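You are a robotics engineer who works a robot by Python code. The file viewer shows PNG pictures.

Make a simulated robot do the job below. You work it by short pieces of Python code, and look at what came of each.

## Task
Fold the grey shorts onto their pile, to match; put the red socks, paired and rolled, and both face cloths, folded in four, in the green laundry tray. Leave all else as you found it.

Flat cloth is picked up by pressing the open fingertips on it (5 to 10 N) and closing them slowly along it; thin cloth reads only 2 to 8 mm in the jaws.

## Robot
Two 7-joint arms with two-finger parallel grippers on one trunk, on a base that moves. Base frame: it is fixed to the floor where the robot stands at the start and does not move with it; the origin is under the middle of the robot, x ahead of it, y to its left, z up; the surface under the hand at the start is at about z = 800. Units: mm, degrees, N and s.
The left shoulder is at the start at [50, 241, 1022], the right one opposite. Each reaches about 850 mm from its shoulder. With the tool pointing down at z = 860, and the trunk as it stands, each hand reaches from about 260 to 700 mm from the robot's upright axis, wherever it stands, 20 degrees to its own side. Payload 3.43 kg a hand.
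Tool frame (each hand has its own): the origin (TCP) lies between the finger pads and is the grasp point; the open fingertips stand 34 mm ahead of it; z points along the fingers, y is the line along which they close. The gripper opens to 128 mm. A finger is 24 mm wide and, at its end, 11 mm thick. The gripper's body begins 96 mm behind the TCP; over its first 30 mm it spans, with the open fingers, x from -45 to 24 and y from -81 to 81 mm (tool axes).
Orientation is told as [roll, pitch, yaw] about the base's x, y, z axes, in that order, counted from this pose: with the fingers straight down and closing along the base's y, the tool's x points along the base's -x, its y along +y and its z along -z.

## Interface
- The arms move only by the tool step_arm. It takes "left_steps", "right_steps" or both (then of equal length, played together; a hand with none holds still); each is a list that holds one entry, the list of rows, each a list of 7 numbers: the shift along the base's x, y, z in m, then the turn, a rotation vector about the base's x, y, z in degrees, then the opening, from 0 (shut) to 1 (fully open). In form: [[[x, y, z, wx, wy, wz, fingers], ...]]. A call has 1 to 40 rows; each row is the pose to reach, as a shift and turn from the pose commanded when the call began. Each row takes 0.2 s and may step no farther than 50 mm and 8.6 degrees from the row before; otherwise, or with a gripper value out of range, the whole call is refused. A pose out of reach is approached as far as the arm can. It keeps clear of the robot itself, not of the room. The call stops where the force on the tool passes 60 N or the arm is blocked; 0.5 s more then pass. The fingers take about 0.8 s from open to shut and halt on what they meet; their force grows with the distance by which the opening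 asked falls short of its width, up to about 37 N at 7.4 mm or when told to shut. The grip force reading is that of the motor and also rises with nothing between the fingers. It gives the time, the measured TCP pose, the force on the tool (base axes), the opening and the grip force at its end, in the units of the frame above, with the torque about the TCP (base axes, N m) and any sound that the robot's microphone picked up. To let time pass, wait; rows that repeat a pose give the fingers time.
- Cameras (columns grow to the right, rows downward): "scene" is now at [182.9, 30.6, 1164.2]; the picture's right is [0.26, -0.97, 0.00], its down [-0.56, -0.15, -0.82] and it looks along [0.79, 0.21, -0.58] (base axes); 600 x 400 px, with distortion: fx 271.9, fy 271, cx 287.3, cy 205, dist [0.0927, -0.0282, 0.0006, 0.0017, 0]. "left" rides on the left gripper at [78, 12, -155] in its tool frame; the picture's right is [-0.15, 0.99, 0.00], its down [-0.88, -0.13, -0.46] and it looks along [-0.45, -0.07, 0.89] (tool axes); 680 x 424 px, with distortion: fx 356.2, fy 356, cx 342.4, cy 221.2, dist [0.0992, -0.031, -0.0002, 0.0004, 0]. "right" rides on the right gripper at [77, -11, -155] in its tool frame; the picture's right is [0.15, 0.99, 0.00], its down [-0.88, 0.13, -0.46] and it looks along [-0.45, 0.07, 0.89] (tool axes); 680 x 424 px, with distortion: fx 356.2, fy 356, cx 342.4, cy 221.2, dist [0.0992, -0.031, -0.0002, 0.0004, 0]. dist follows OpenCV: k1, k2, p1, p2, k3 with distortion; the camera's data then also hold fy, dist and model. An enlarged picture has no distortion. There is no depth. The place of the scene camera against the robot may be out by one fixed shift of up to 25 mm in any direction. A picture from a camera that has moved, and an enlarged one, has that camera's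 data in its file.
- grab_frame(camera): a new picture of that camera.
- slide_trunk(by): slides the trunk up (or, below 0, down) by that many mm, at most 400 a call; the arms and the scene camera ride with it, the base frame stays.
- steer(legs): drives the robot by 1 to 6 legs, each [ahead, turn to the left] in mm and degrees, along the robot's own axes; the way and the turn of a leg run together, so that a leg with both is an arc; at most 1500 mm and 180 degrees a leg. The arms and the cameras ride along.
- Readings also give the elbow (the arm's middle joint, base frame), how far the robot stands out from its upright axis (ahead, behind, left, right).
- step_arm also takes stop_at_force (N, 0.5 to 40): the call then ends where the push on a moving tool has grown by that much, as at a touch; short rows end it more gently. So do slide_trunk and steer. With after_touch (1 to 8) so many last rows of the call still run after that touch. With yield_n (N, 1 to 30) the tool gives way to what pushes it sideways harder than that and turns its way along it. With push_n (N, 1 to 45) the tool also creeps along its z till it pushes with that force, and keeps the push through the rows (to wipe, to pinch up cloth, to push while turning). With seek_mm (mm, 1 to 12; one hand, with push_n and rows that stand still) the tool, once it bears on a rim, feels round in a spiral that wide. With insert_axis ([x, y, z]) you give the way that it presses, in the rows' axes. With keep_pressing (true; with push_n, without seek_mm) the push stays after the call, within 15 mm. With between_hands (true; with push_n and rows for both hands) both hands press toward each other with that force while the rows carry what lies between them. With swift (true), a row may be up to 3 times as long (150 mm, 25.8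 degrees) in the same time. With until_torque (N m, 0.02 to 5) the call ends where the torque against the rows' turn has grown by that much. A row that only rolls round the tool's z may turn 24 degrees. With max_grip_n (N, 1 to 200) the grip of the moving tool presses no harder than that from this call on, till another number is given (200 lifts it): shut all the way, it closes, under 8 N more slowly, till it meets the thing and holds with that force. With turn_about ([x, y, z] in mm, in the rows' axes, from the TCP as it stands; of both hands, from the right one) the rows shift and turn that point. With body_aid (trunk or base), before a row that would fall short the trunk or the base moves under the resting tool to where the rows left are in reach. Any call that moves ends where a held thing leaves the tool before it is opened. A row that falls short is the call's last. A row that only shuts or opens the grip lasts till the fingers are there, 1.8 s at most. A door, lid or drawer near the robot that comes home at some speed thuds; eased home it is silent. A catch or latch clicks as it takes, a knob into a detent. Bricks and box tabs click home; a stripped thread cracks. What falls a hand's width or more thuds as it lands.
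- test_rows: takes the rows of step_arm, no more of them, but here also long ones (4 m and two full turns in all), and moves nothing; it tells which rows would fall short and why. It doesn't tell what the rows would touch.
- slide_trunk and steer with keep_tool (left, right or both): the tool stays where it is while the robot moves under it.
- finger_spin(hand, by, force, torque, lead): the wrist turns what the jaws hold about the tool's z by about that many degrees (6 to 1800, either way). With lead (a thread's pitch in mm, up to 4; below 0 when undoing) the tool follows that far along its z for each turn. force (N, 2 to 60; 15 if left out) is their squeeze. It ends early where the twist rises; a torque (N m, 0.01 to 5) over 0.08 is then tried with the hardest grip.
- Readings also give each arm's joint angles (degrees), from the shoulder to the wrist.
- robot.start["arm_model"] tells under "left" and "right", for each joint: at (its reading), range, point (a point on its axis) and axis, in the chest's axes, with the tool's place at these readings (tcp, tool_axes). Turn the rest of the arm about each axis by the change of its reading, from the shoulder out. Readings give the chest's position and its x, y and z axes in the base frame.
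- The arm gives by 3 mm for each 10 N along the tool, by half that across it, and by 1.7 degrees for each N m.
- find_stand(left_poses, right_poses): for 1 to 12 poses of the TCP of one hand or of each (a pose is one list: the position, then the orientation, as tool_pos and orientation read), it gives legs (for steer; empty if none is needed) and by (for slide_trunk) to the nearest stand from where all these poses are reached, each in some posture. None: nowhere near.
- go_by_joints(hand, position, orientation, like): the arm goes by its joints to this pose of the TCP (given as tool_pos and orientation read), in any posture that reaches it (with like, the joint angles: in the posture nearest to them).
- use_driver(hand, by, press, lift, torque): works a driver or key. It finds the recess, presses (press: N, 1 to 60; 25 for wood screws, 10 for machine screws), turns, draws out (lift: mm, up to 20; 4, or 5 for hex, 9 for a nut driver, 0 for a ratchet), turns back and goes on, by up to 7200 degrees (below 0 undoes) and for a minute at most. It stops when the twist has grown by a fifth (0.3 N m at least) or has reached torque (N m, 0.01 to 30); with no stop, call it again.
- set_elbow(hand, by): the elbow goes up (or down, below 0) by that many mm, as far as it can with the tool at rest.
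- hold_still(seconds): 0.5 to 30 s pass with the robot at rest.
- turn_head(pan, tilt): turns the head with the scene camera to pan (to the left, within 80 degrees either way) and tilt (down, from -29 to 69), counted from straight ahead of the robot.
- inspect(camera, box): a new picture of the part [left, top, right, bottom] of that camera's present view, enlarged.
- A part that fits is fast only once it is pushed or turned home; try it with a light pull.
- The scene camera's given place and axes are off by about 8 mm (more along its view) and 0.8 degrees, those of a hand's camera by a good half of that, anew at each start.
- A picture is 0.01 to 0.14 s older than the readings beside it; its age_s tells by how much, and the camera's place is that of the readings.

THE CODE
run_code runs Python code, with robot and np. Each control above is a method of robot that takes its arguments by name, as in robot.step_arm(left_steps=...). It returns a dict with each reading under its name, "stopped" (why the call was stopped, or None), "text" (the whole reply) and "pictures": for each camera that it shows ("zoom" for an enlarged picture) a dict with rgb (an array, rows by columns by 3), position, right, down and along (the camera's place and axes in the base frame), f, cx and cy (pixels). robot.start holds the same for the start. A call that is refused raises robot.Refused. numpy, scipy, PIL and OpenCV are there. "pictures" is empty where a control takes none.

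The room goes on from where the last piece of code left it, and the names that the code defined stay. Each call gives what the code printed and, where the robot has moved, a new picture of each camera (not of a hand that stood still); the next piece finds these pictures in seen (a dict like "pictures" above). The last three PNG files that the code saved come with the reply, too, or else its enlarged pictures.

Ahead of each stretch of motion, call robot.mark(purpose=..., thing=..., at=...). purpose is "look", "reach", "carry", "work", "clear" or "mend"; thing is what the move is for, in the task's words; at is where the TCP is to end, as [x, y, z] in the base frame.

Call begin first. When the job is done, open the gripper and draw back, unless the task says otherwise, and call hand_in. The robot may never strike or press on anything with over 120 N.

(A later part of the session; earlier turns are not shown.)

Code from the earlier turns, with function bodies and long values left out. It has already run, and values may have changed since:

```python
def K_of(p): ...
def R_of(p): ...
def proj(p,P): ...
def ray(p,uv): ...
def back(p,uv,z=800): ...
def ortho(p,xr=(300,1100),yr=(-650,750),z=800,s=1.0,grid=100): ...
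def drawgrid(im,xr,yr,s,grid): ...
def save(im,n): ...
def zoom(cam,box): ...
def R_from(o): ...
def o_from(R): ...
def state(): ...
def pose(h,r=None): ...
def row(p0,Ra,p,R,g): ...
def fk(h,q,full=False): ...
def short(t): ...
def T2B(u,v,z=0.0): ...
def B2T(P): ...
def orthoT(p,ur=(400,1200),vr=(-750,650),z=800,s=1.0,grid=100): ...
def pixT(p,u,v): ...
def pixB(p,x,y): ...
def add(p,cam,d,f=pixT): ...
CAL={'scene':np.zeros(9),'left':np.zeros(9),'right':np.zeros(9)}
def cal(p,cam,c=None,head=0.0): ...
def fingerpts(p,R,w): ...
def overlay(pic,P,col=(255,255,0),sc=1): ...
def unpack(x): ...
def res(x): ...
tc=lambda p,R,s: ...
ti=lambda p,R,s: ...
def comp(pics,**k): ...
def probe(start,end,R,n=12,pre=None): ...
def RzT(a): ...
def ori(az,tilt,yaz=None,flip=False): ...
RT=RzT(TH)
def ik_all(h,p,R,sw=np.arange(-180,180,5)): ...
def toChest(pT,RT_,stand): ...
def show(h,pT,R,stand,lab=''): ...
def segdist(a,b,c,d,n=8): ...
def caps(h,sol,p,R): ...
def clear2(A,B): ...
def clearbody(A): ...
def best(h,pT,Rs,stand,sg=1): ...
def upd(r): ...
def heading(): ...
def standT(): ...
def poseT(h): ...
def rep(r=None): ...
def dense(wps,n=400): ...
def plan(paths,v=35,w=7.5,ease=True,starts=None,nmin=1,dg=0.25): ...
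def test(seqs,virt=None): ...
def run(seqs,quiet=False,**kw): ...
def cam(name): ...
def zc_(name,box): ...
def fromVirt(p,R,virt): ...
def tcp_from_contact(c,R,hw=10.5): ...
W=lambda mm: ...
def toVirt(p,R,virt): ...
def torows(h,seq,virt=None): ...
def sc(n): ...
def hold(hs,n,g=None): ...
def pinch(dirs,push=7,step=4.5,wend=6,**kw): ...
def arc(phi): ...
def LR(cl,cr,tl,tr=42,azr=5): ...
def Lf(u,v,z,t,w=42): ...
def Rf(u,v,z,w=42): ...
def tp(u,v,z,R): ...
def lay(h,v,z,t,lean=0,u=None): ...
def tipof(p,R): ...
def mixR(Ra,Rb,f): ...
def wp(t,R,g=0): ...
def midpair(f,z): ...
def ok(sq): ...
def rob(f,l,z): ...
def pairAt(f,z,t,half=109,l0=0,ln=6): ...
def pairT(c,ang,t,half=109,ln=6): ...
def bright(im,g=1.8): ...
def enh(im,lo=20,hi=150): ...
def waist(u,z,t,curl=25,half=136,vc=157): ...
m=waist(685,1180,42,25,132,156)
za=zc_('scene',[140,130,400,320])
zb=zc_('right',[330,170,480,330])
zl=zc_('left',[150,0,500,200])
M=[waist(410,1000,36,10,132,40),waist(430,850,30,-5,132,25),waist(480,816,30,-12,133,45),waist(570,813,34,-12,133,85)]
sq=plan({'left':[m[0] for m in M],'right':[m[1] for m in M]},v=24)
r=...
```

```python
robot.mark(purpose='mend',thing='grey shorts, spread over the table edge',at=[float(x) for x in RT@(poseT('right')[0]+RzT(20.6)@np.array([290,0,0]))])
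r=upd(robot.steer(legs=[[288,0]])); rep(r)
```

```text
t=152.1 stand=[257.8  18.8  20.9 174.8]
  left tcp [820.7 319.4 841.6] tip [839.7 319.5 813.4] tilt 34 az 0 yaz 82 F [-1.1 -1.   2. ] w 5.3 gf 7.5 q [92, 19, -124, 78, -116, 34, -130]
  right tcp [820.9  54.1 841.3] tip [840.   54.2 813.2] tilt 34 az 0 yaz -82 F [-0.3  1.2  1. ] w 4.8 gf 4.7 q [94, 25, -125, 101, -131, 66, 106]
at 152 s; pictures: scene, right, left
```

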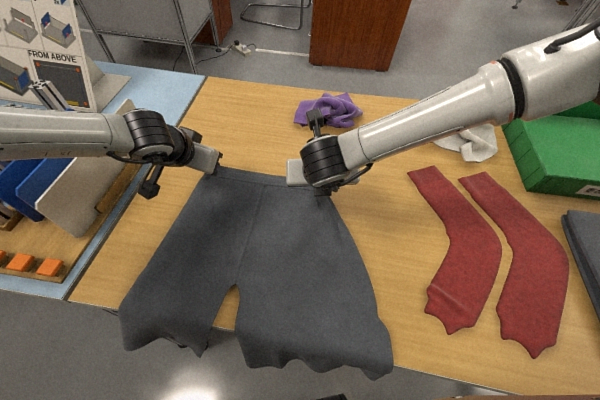

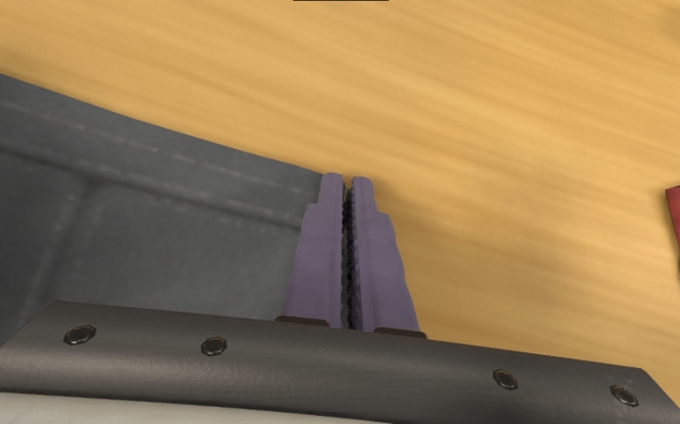

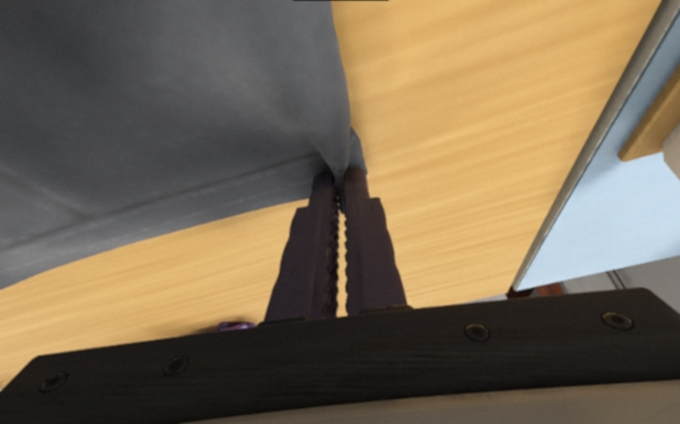

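```python
M=[waist(900,813,38,-8,133,184),waist(972,813,43,-4,133,180)]
sq=plan({'left':[m[0] for m in M],'right':[m[1] for m in M]},v=18)
robot.mark(purpose='mend',thing='grey shorts, spread over the table edge',at=[float(x) for x in RT@sq['right'][-1][0]])
if ok(sq): r=run(sq)
ps=cam('scene')
save(enh(orthoT(ps,ur=(440,1100),vr=(-250,520),z=804,s=1.5,grid=50),0,200),'b.png')
save(enh(zc_('scene',[100,130,420,370])['rgb'],5,150),'a.png')
```

```text
t=154.8 stand=[258.3  18.9  20.9 172.2]
  left tcp [949.1 313.  839.2] tip [972.3 313.  814.3] tilt 43 az 0 yaz 88 F [-2.2 -1.1  4. ] w 5.2 gf 6.6 q [77, -1, -112, 29, -92, 27, -162]
  right tcp [949.1  47.3 839. ] tip [972.2  47.3 814.1] tilt 43 az 0 yaz -88 F [-1.4  0.   0.3] w 4.6 gf 4.3 q [89, 23, -124, 78, -135, 55, 102]
  TEXT: ["left joints allow a turn about the tool's z of: [10.0, -330.0]", "right joints allow a turn about the tool's z of: [100.0, -280.0]"]
at 155 s; pictures: scene, right, left, b.png, a.png
```

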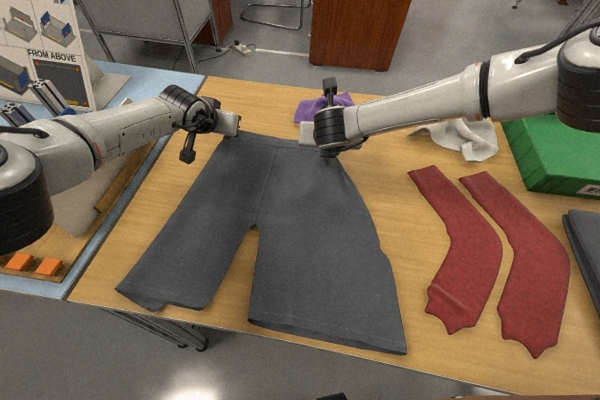

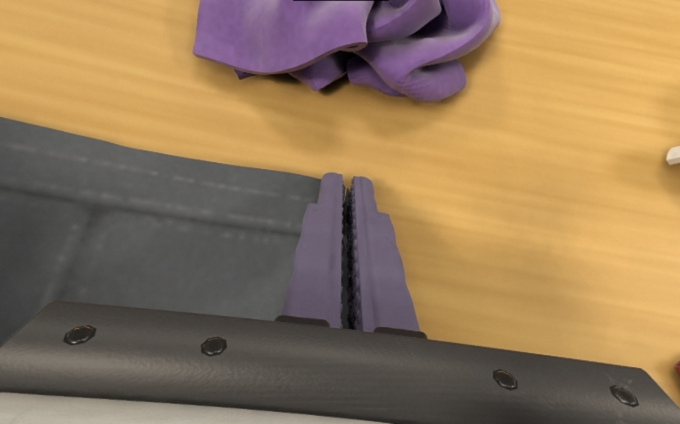

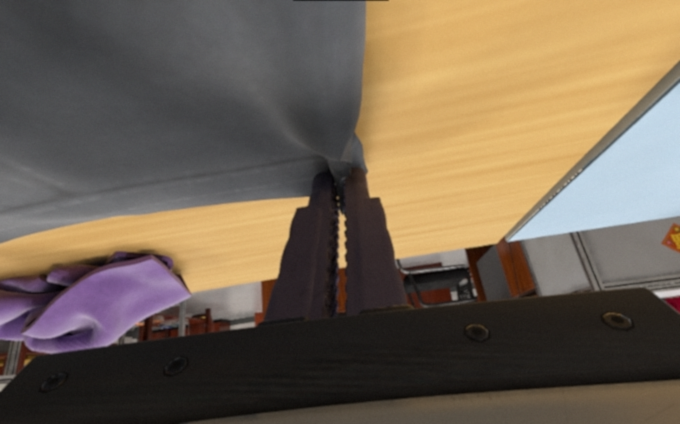

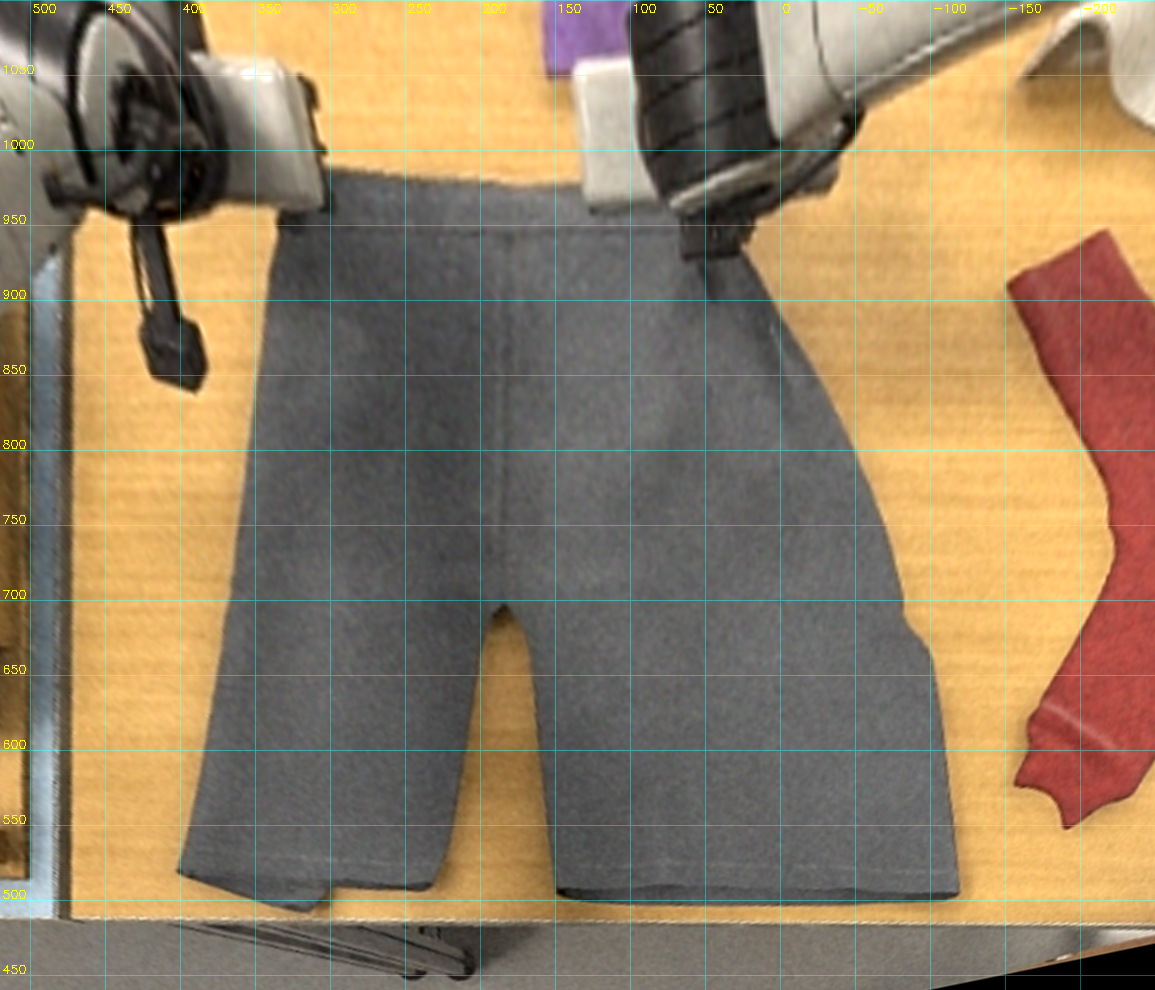

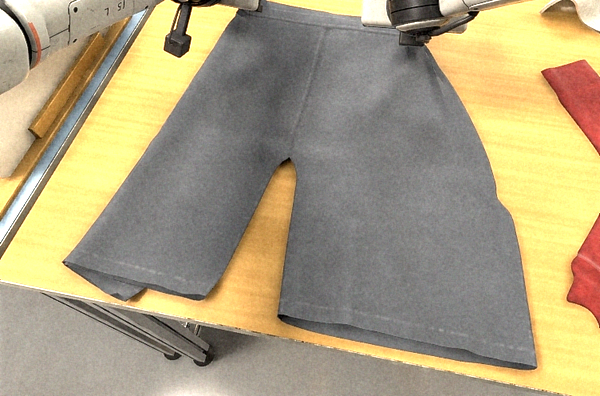

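```python
pL,RL=poseT('left'); pR,RR=poseT('right')
RsR=ori(28,52,flip=True); RhL=ori(-90,12,180)
STA2=(*standT()[:3],60)
def arc2(f,hl=(560,378),wr=(962,330),vc=188):
    rl=hl[1]-vc; rr=wr[1]-vc
    s=1-abs(1-2*f); s=s*(1+0.25*(1-s))*0.97; c=1-2*f
    RL=ori(-90,12-24*f,180); RR=ori(28*(1-f),52-11*f,flip=True)
    return wp([hl[0],vc+rl*c,804+rl*s+14*f],RL),(tcp_from_contact([wr[0],vc+rr*c,804+rr*s+10*f],RR),RR,0)
A=[arc2(f) for f in np.linspace(0,1,9)]
pre={'left':[(pL+[0,0,60],RL,W(44)),wp([700,370,920],ori(0,15,150),W(50))]+[a[0] for a in A],'right':[(pR+[0,0,60],RR,W(44)),wp([950,200,900],ori(15,48,flip=True),W(50))]+[a[1] for a in A]}
print(test(pre,STA2))
robot.mark(purpose='clear',thing='grey shorts',at=[float(x) for x in RT@(pL+[0,0,170])])
sq=plan({'left':[(pL+[0,0,1],RL,W(40)),(pL+[-30,10,90],RL,W(50)),wp([720,370,1030],ori(0,15,150),W(50))],'right':[(pR+[0,0,1],RR,W(40)),(pR+[-30,0,90],RR,W(50)),wp([930,200,1010],ori(15,48,flip=True),W(50))]},v=35,dg=0.1)
if ok(sq):
    r=run(sq,quiet=True)
    r=upd(robot.slide_trunk(by=60-standT()[3])); rep(r)
ps=cam('scene')
save(enh(orthoT(ps,ur=(440,1100),vr=(-250,520),z=804,s=1.5,grid=50),0,200),'b.png')
```

```text
left hand would fall short: row 11 (row 11: the arm would meet the robot's body; short by 24.0 mm and 1.0 degrees; no clear posture reaches the last pose from here; it does with the tool turned by [-8.0, -12.0, -2.0] degrees about the base axes; with body_aid the robot looks for a place from which the rows are in reach)
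t=170.4 stand=[258.3  18.9  20.9  59. ]
  left tcp [711.4 370.1 947.5] tip [720.2 370.  914.7] tilt 15 az -0 yaz 148 F [-0.5  0.7 -1. ] w 51.2 gf 0.1 q [118, 36, -113, 92, -76, 71, -90]
  right tcp [905.7 193.5 917.7] tip [930.2 200.  895. ] tilt 48 az 15 yaz -75 F [ 0.   0.1 -1. ] w 48.6 gf 0.0 q [106, 13, -115, 83, -122, 63, 90]
at 170 s; pictures: scene, right, left, b.png
```

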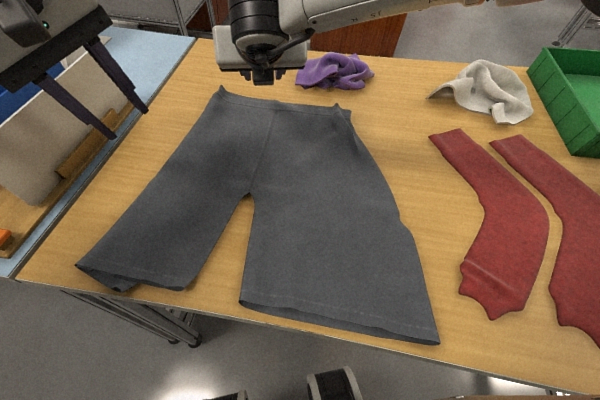

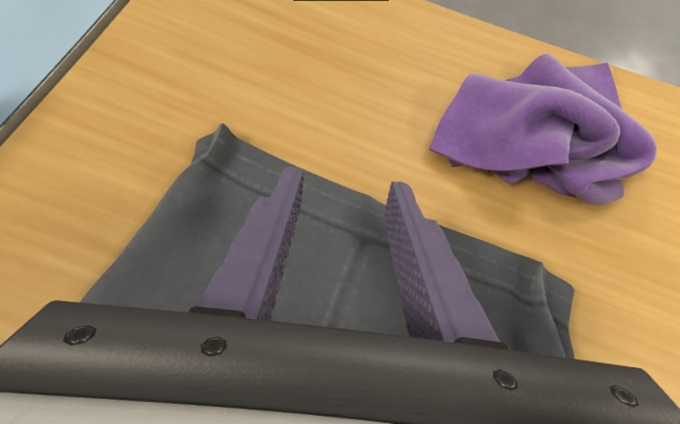

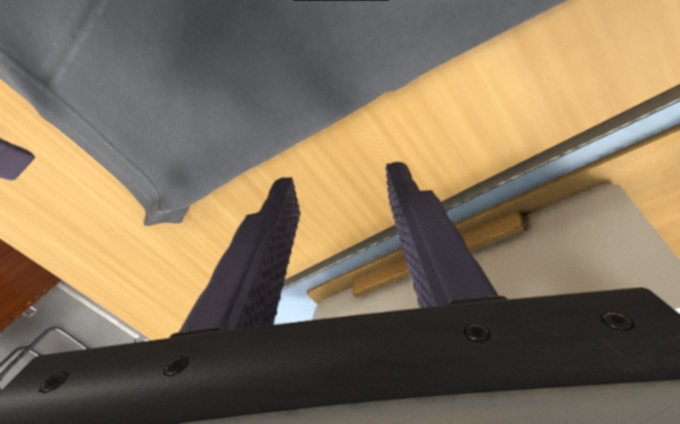

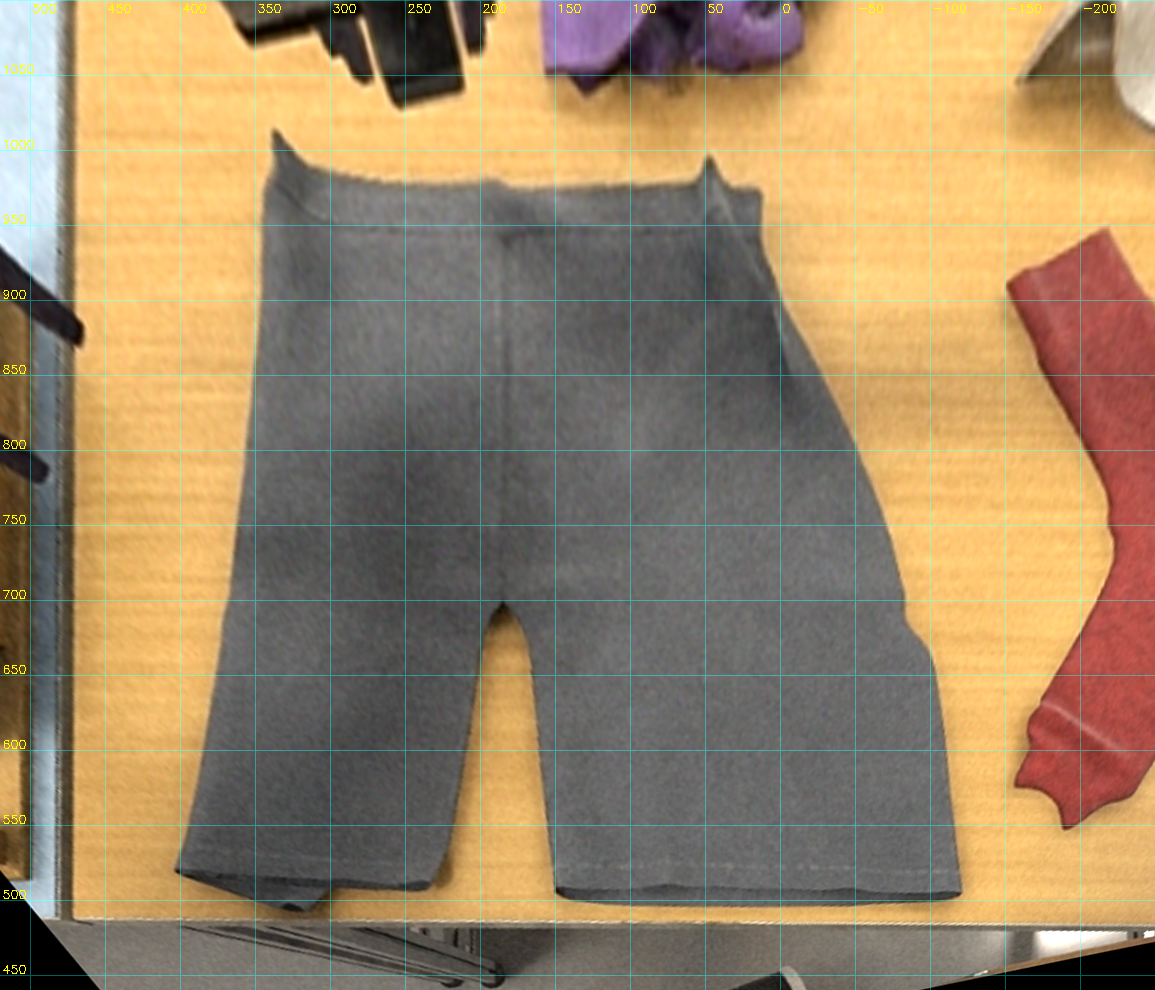

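```python
RsR=ori(22,50,flip=True); RsL=ori(0,0,97)
cL=np.array([566,375,811.]); cR=np.array([962,322,811.])
pa={'left':[wp([600,378,875],ori(0,4,110),W(44)),wp(cL,RsL,W(44))],'right':[(tcp_from_contact([955,305,870],RsR),RsR,W(46)),(tcp_from_contact(cR,RsR),RsR,W(46))]}
sq=plan(pa,v=28)
robot.mark(purpose='reach',thing='grey shorts, left edge',at=[float(x) for x in RT@sq['left'][-1][0]])
if ok(sq):
    r=run(sq,quiet=True)
    r=run(hold(('left','right'),5),push_n=7,insert_axis=[0,0,-1])
```

```text
t=174.0 stand=[258.3  18.9  20.9  59.9]
  left tcp [565.8 374.8 837.7] tip [566.1 374.6 803.7] tilt 1 az -24 yaz 97 F [0.3 1.8 7.2] w 44.9 gf 0.0 q [110, 50, -117, 114, -82, 75, -134]
  right tcp [943.9 314.6 833.5] tip [968.1 324.4 811.8] tilt 50 az 22 yaz -68 F [-1.2 -0.7  6.8] w 45.6 gf 0.2 q [87, -11, -114, 36, -121, 45, 71]
  TEXT: ["left joints allow a turn about the tool's z of: [40.0, -310.0]", "right joints allow a turn about the tool's z of: [110.0, -240.0]"]
at 174 s; pictures: scene, right, left
```

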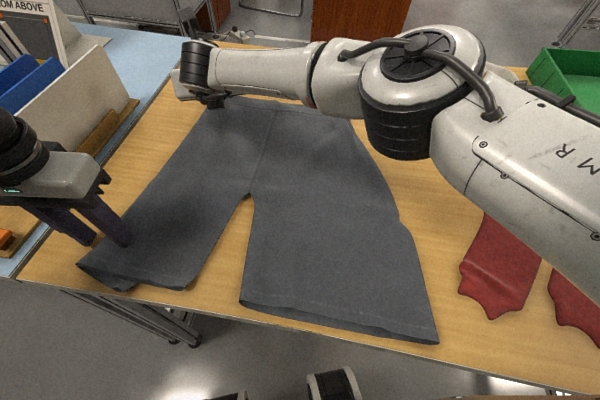

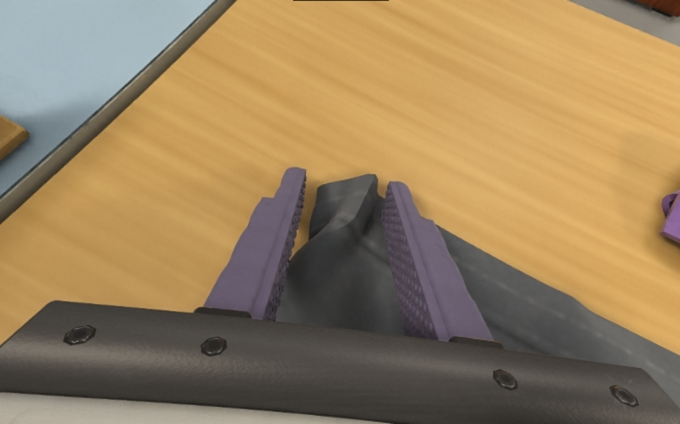

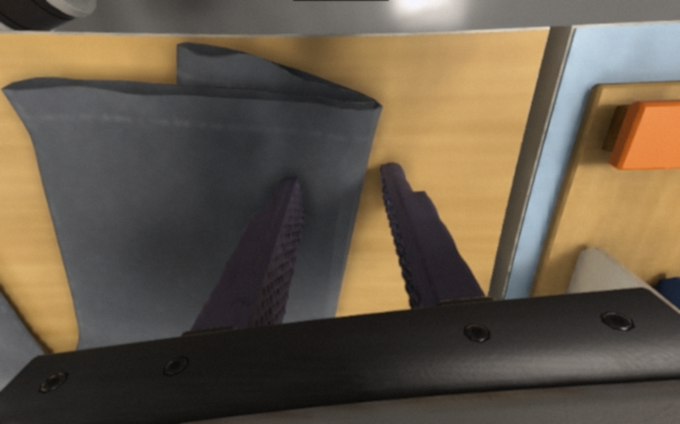

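```python
robot.mark(purpose='work',thing='grey shorts, pinch the left edge',at=[float(x) for x in RT@(poseT('left')[0]+[2,-19,0])])
yL=poseT('left')[1][:,1]; yR=poseT('right')[1][:,1]
r=pinch({'left':[-yL[0],-yL[1],0],'right':[yR[0],yR[1],0]},step=5)
```

```text
t=176.5 stand=[258.3  18.9  20.9  59.7]
  left tcp [570.1 356.3 841.2] tip [570.6 356.6 807.2] tilt 1 az 28 yaz 97 F [2.3 2.5 6.9] w 7.7 gf 10.6 q [110, 48, -116, 115, -83, 75, -130]
  right tcp [949.6 298.2 833.6] tip [973.8 308.2 812. ] tilt 51 az 22 yaz -68 F [-2.   2.2  5.9] w 8.7 gf 20.4 q [89, -7, -115, 43, -123, 45, 74]
  TEXT: ["left joints allow a turn about the tool's z of: [40.0, -310.0]", "right joints allow a turn about the tool's z of: [120.0, -250.0]"]
at 176 s; pictures: scene, right, left
```

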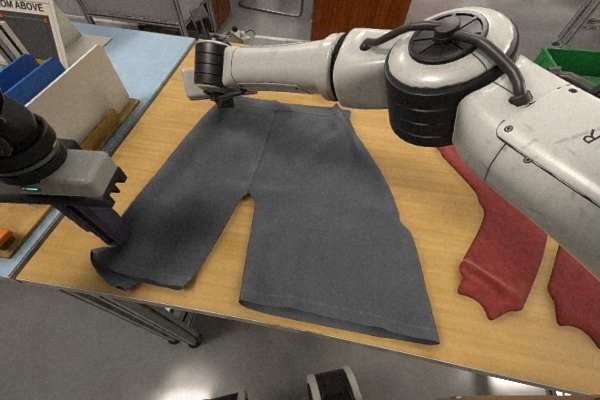

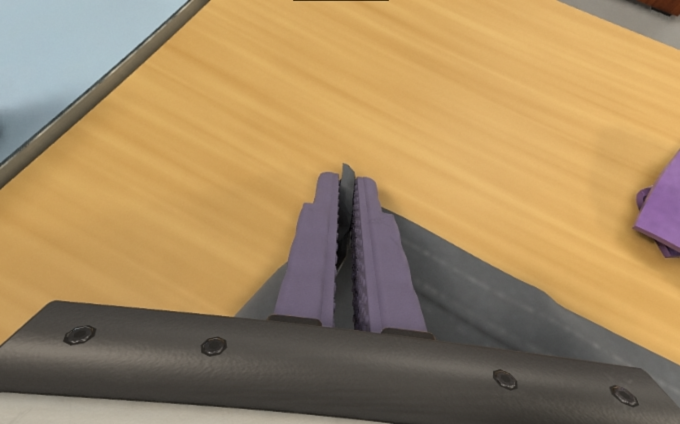

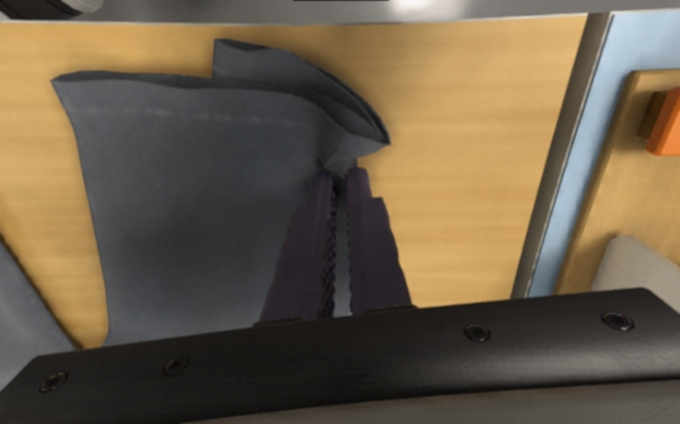

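```python
def LR2(cl,cr,tl,yl,tr,azr):
    RL=ori(-90,tl,yl); RR=ori(azr,tr,flip=True)
    return wp(cl,RL),(tcp_from_contact(cr,RR),RR,0)
A=[LR2([568,275,893],[966,250,868],0,95,48,18),LR2([565,166,956],[966,175,915],2,90,46,12),LR2([565,146,934],[966,161,905],3,88,45,10),LR2([566,86,877],[967,118,862],6,86,43,5),LR2([567,26,820],[968,76,817],9,84,42,0)]
sq=plan({'left':[a[0] for a in A],'right':[a[1] for a in A]},v=19)
robot.mark(purpose='work',thing='grey shorts, fold leg onto leg',at=[float(x) for x in RT@A[-1][0][0]])
if ok(sq): r=run(sq)
P1={n:cam(n) for n in CAL}
a=orthoT(P1['left'],ur=(460,760),vr=(-150,250),z=808,s=1.8,grid=50); b=orthoT(P1['right'],ur=(800,1100),vr=(-150,250),z=808,s=1.8,grid=50)
save(enh(np.hstack([a,b]),0,180),'a.png')
```

```text
t=181.9 stand=[258.3  18.9  20.9  60.1]
  left tcp [566.3  31.7 850.3] tip [566.1  26.4 816.7] tilt 9 az -92 yaz 84 F [4.7 2.2 1.8] w 6.6 gf 6.7 q [109, 0, -105, 106, -73, 62, -106]
  right tcp [953.9  74.2 844.4] tip [976.5  74.2 819. ] tilt 42 az -0 yaz -90 F [-4.2  0.4  0.9] w 8.3 gf 18.6 q [100, 24, -116, 81, -122, 64, 92]
  TEXT: ["left joints allow a turn about the tool's z of: [60.0, -190.0]", "right joints allow a turn about the tool's z of: [110.0, -270.0]"]
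at 182 s; pictures: scene, right, left, a.png
```

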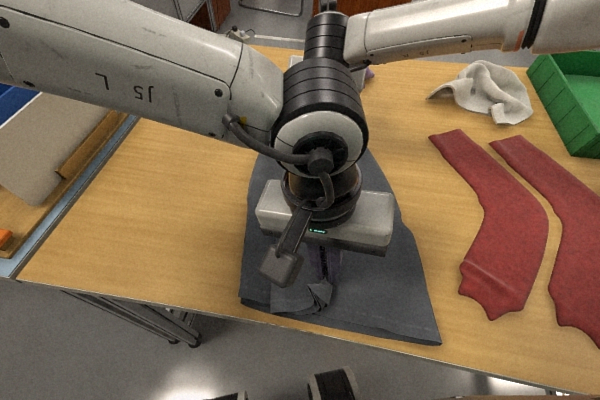

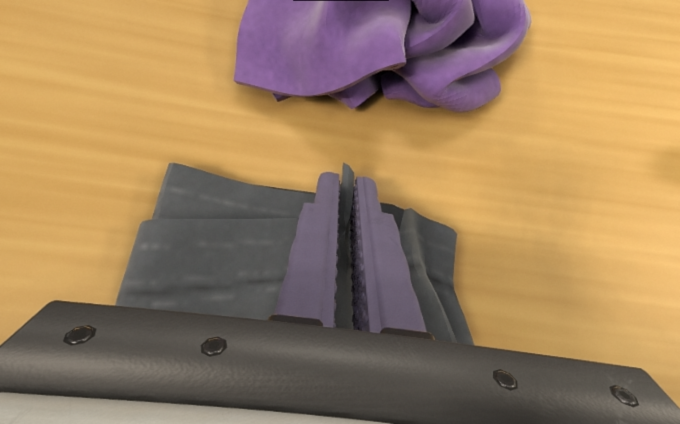

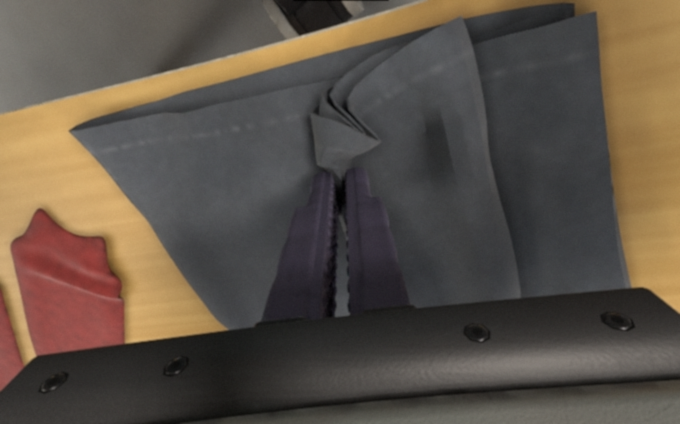

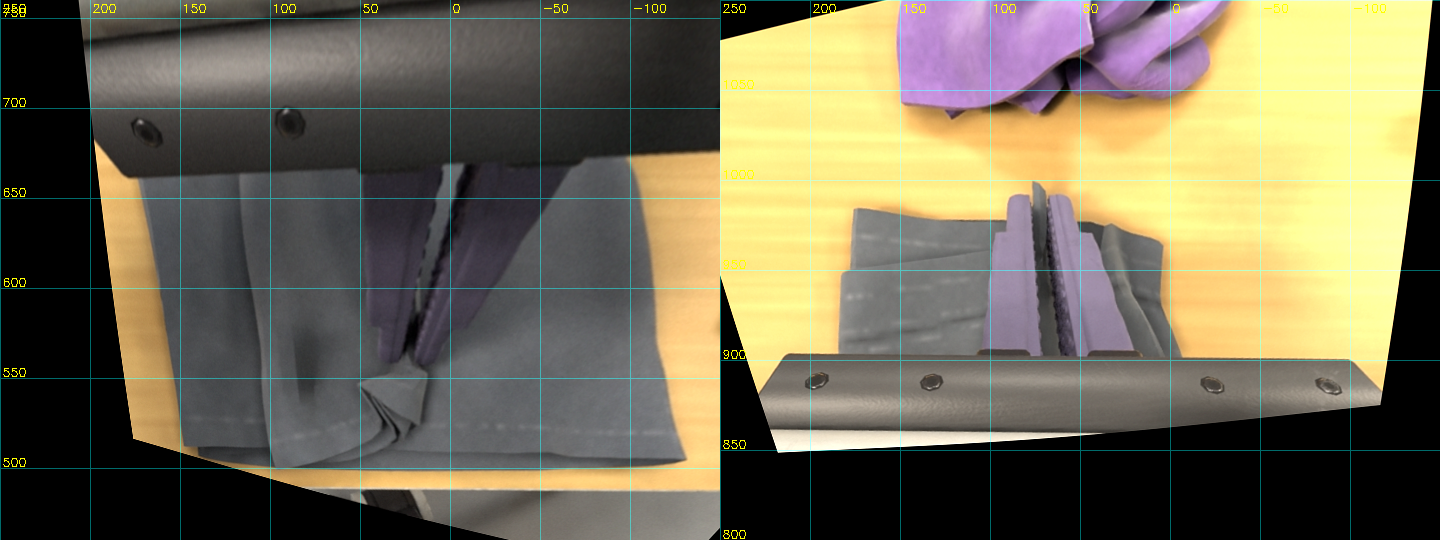

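```python
pL,RL=poseT('left'); pR,RR=poseT('right')
RLp=ori(-90,28,180)
sq=plan({'left':[(pL+[2,0,1],RL,W(36)),(pL+[10,10,60],RL,W(40)),wp([690,235,900],RLp,W(56))],'right':[(pR+[-2,0,1],RR,W(36)),(pR+[-15,0,60],RR,W(50)),wp([850,-40,930],ori(30,20,-55),W(100))]},v=35,dg=0.1)
robot.mark(purpose='clear',thing='grey shorts',at=[float(x) for x in RT@sq['left'][-1][0]])
if ok(sq): r=run(sq)
r=upd(robot.turn_head(pan=-16,tilt=54))
ps=cam('scene'); za=zc_('scene',[170,70,450,350])
ur=(460,1050);vr=(-200,280)
save(drawgrid(enh(comp([ps,za],ur=ur,vr=vr,z=808,s=1.8),0,170),ur,vr,1.8,50),'b.png')
```

```text
t=192.3 stand=[258.3  18.9  20.9  60.3]
  left tcp [688.3 249.9 928.7] tip [688.4 233.8 898.8] tilt 28 az -90 yaz 180 F [ 1.6 -0.9  0.2] w 55.7 gf 0.0 q [109, 31, -109, 84, -46, 71, -68]
  right tcp [841.2 -45.2 961.4] tip [851.3 -39.5 929.4] tilt 20 az 29 yaz -56 F [0.1 0.1 0.7] w 99.3 gf 0.1 q [117, 55, -106, 104, -86, 77, 34]
  TEXT: ["left joints allow a turn about the tool's z of: [110.0, -260.0]", "right joints allow a turn about the tool's z of: [140.0, -200.0]"]
at 193 s; pictures: scene, right, left, b.png
```

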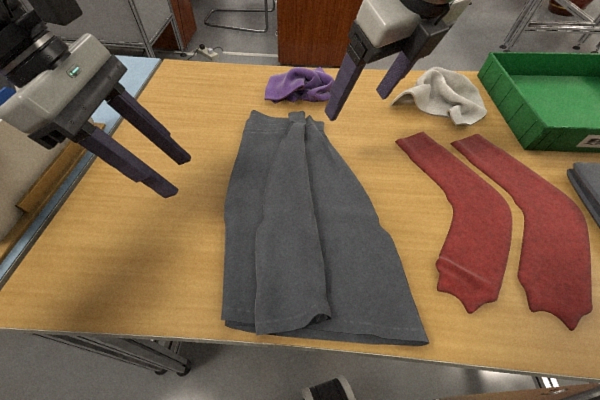

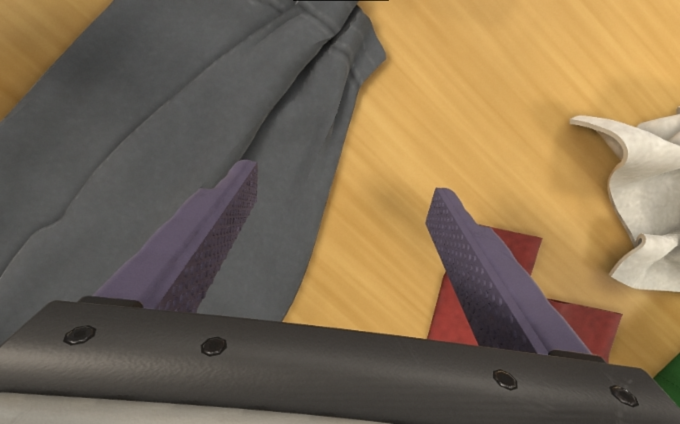

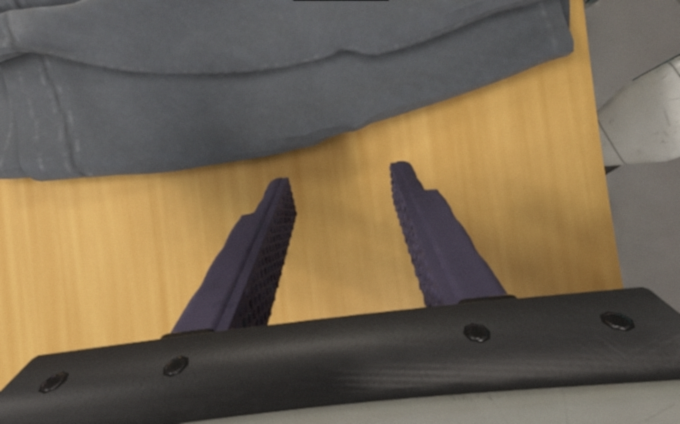

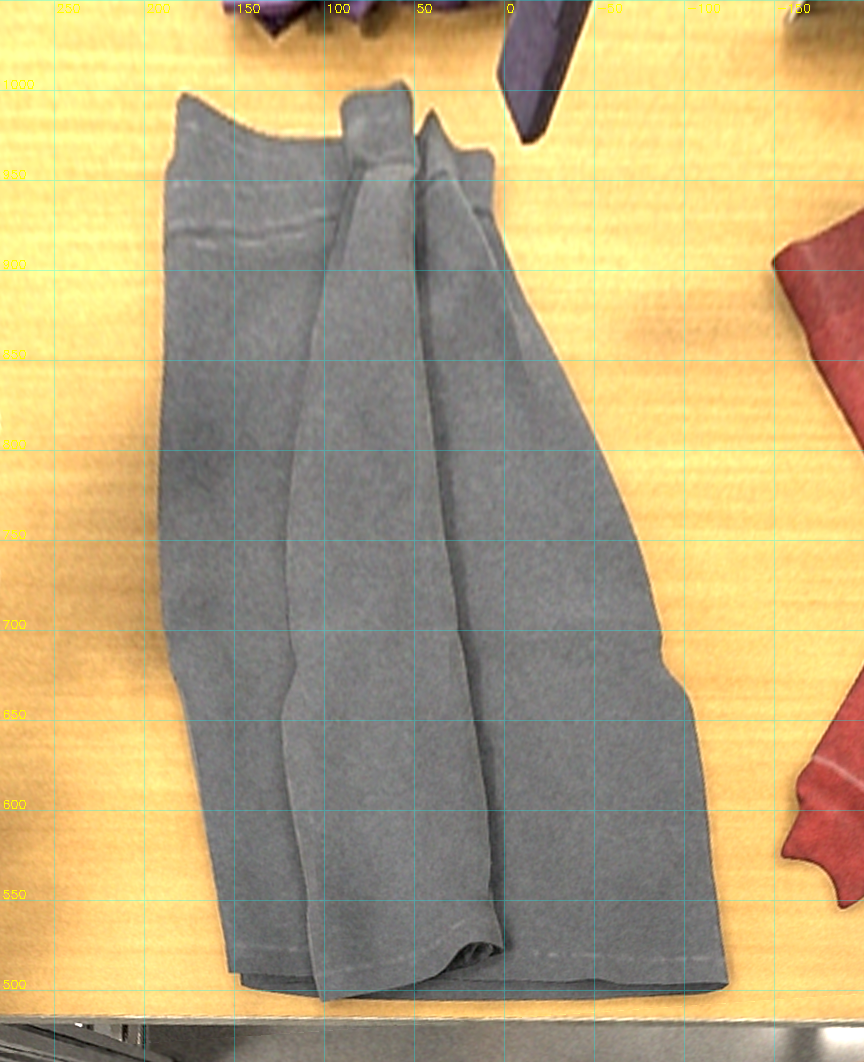

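```python
RLp=ori(-90,38,180)
def rs(t): return ori(96,t,6)
c0=np.array([708,139,812.])
pa={'left':[(tcp_from_contact([735,185,850],RLp),RLp,W(44)),(tcp_from_contact([735,172,812],RLp),RLp,W(44))],
    'right':[(tcp_from_contact(c0+[20,-35,55],rs(20)),rs(20),1),(tcp_from_contact(c0+[0,-6,0],rs(20)),rs(20),1)]}
sq=plan(pa,v=28)
dS=np.array([0.1,-0.995,0])
st=[(tcp_from_contact(c0+[0,-6,0]+dS*s+[0,0,z-812],rs(t)),rs(t),1) for s,z,t in ((3,807,20),(60,807,12),(130,807,4),(200,807.5,4),(222,808,4),(238,830,4))]
print(test({'left':sq['left']+[sq['left'][-1]]*6,'right':sq['right']+st}))
robot.mark(purpose='reach',thing='grey shorts, turned-back edge',at=[float(x) for x in RT@sq['right'][-1][0]])
if ok(sq):
    r=run(sq,quiet=True)
    r=run(hold(('left',),5),push_n=8,insert_axis=[0,0,-1],keep_pressing=True)
```

```text
every row is in reach
t=198.1 stand=[258.3  18.9  20.9  59.9]
  left tcp [735.  184.4 838.5] tip [734.9 163.5 811.7] tilt 38 az -90 yaz 180 F [ 2.4 -0.3  4.3] w 43.7 gf 0.1 q [93, 20, -107, 70, -43, 62, -76]
  right tcp [708.  131.1 847.9] tip [707.  142.5 815.9] tilt 20 az 95 yaz 6 F [-0.8 -1.1  1.2] w 126.3 gf 0.0 q [100, 34, -104, 104, -82, 60, -7]
  TEXT: ["left joints allow a turn about the tool's z of: [100.0, -270.0]"]
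at 198 s; pictures: scene, right, left
```

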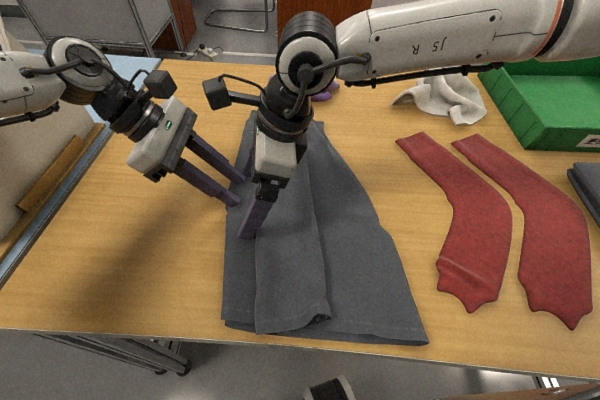

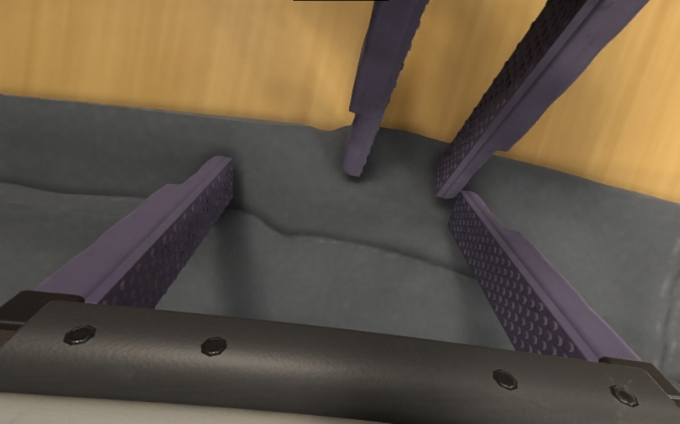

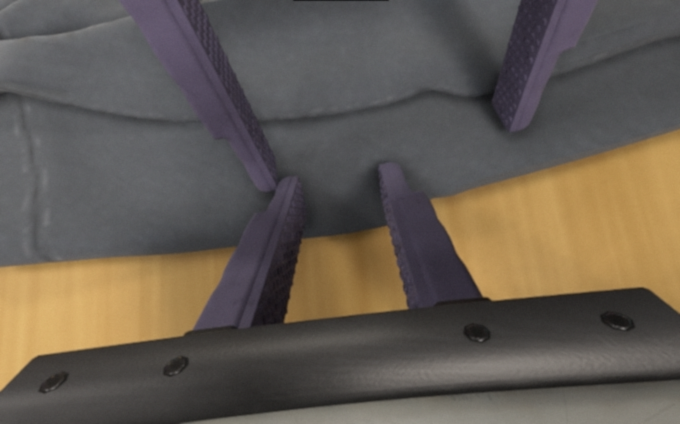

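```python
sq=plan({'right':st},v=11)
robot.mark(purpose='work',thing='grey shorts, smooth the upper leg out',at=[float(x) for x in RT@sq['right'][-1][0]])
if ok(sq): r=run(sq)
ps=cam('scene'); za=zc_('scene',[170,70,450,350])
save(drawgrid(enh(comp([ps,za],ur=ur,vr=vr,z=808,s=1.8),0,170),ur,vr,1.8,50),'b.png')
```

```text
t=203.3 stand=[258.3  18.9  20.9  60.7]
  left tcp [735.1 184.6 837.7] tip [735.  163.6 811. ] tilt 38 az -90 yaz 180 F [ 1.4 -1.   7.6] w 43.7 gf 0.2 q [93, 20, -107, 69, -43, 62, -77]
  right tcp [730.8 -96.3 865.1] tip [730.4 -93.7 831.2] tilt 4 az 99 yaz 6 F [-0.6  1.   0.5] w 126.3 gf 0.1 q [110, 64, -110, 117, -81, 80, -24]
  TEXT: ["right joints allow a turn about the tool's z of: [200.0, -140.0]"]
at 203 s; pictures: scene, right, b.png
```

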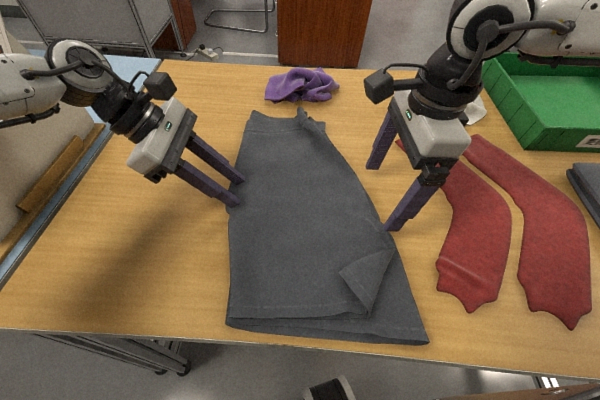

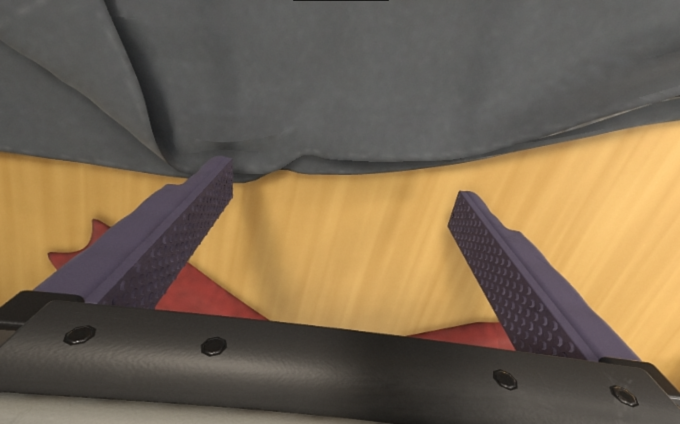

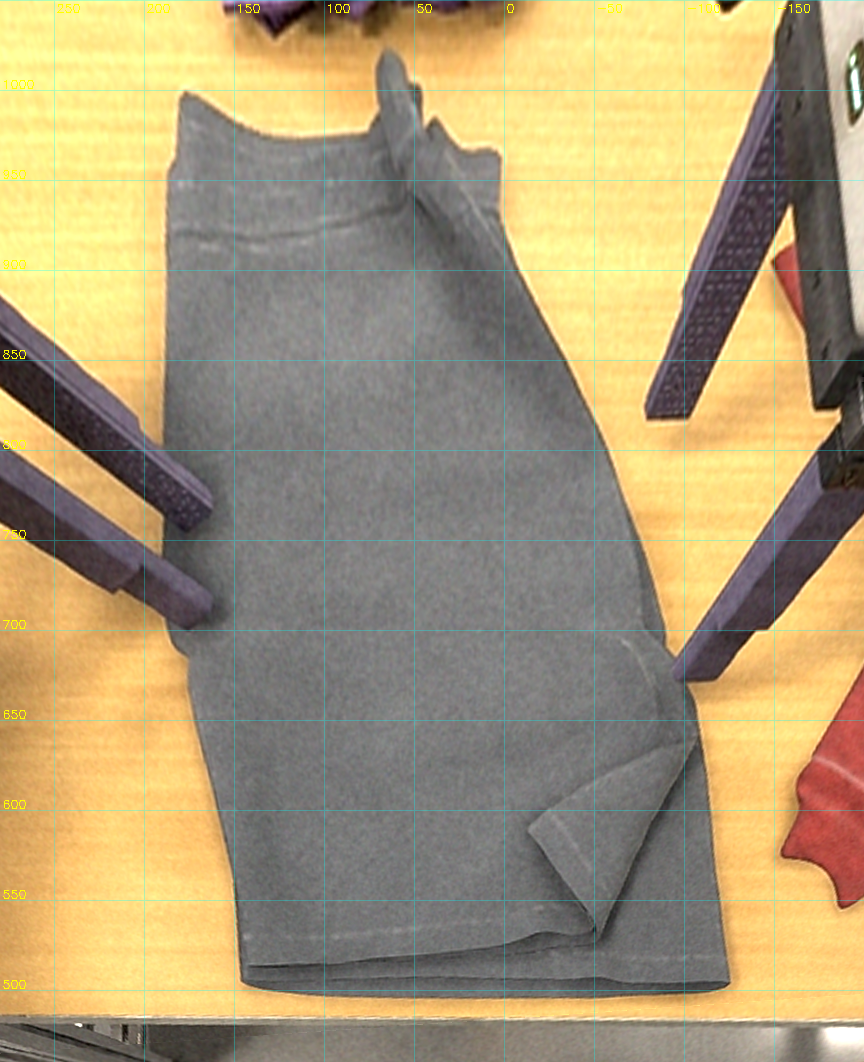

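```python
save(enh(zc_('scene',[240,95,340,162])['rgb'],0,170),'a.png')
```

```text
at 203 s; pictures: a.png
```

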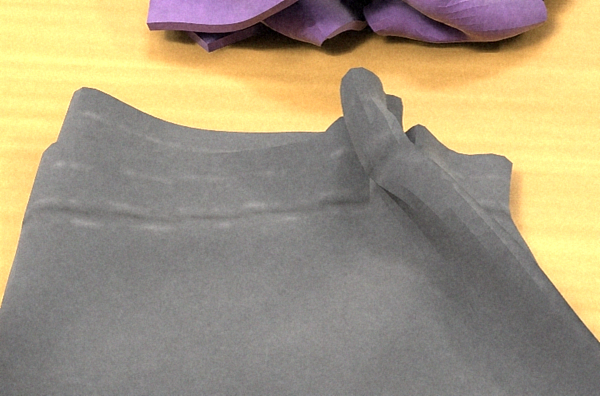

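```python
Rw=ori(20,20,0)
def low(c,R,w=0):
    """tcp such that the lowest corner of the fingertips is at height c[2], tip centre over c[:2]"""
    dz=abs(R[2,0])*11+abs(R[2,1])*(w/2+10)
    return np.array([c[0],c[1],c[2]+dz])-34*R[:,2]
a1=plan({'right':[(low([850,30,880],ori(30,12,3)),ori(30,12,3),W(50)),(low([958,110,845],Rw),Rw,W(8)),(low([962,104,811],Rw),Rw,W(8))]},v=32)
a2=plan({'right':[(low([962,60,810],Rw),Rw,W(8)),(low([960,15,808],Rw),Rw,W(8)),(low([958,-18,807],Rw),Rw,W(8)),(low([950,-32,830],Rw),Rw,W(8))]},v=12,starts={'right':a1['right'][-1]},ease=False)
Rh=ori(0,0,-22)
a3=plan({'right':[(low([800,-10,880],ori(0,8,-10)),ori(0,8,-10),W(20)),(low([602,16,850],Rh),Rh,W(20)),(low([600,10,807.5],Rh),Rh,W(20))]},v=36,starts={'right':a2['right'][-1]})
a4=plan({'right':[(low([570,-50,807],Rh),Rh,W(20)),(low([536,-118,807.5],Rh),Rh,W(20)),(low([534,-126,840],Rh),Rh,W(20))]},v=12,starts={'right':a3['right'][-1]},ease=False)
print(test({'right':a1['right'][::2]+a2['right'][::2]+a3['right'][::2]+a4['right'][::2]}))
robot.mark(purpose='work',thing='grey shorts, smooth the waist corner',at=[float(x) for x in RT@a2['right'][-1][0]])
s={'right':a1['right']+a2['right']}
if ok(s): r=run(s,quiet=True)
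robot.mark(purpose='work',thing='grey shorts, smooth the hem corner',at=[float(x) for x in RT@a4['right'][-1][0]])
s={'right':a3['right']+a4['right']}
if ok(s): r=run(s)
ps=cam('scene'); za=zc_('scene',[170,70,450,350])
save(drawgrid(enh(comp([ps,za],ur=ur,vr=vr,z=808,s=1.8),0,170),ur,vr,1.8,50),'b.png')
```

```text
right hand would fall short: row 25, 26, 27, 28, 29 (row 25: joint 4 at its end (1 is at the shoulder); short by 13.0 mm and 0.0 degrees; the last pose is in reach with the trunk moved by -150.0 mm; with body_aid the robot looks for a place from which the rows are in reach)
TEST: right hand would fall short: row 20, 21, 22, 23, 24, 25, 26, 27, 28 (row 20: joint 4 at its end (1 is at the shoulder); short by 13.0 mm and 0.0 degrees; the last pose is in reach with the trunk moved by -150.0 mm; with body_aid the robot looks for a place from which the rows are in reach)
at 209 s; pictures: scene, right, b.png
```

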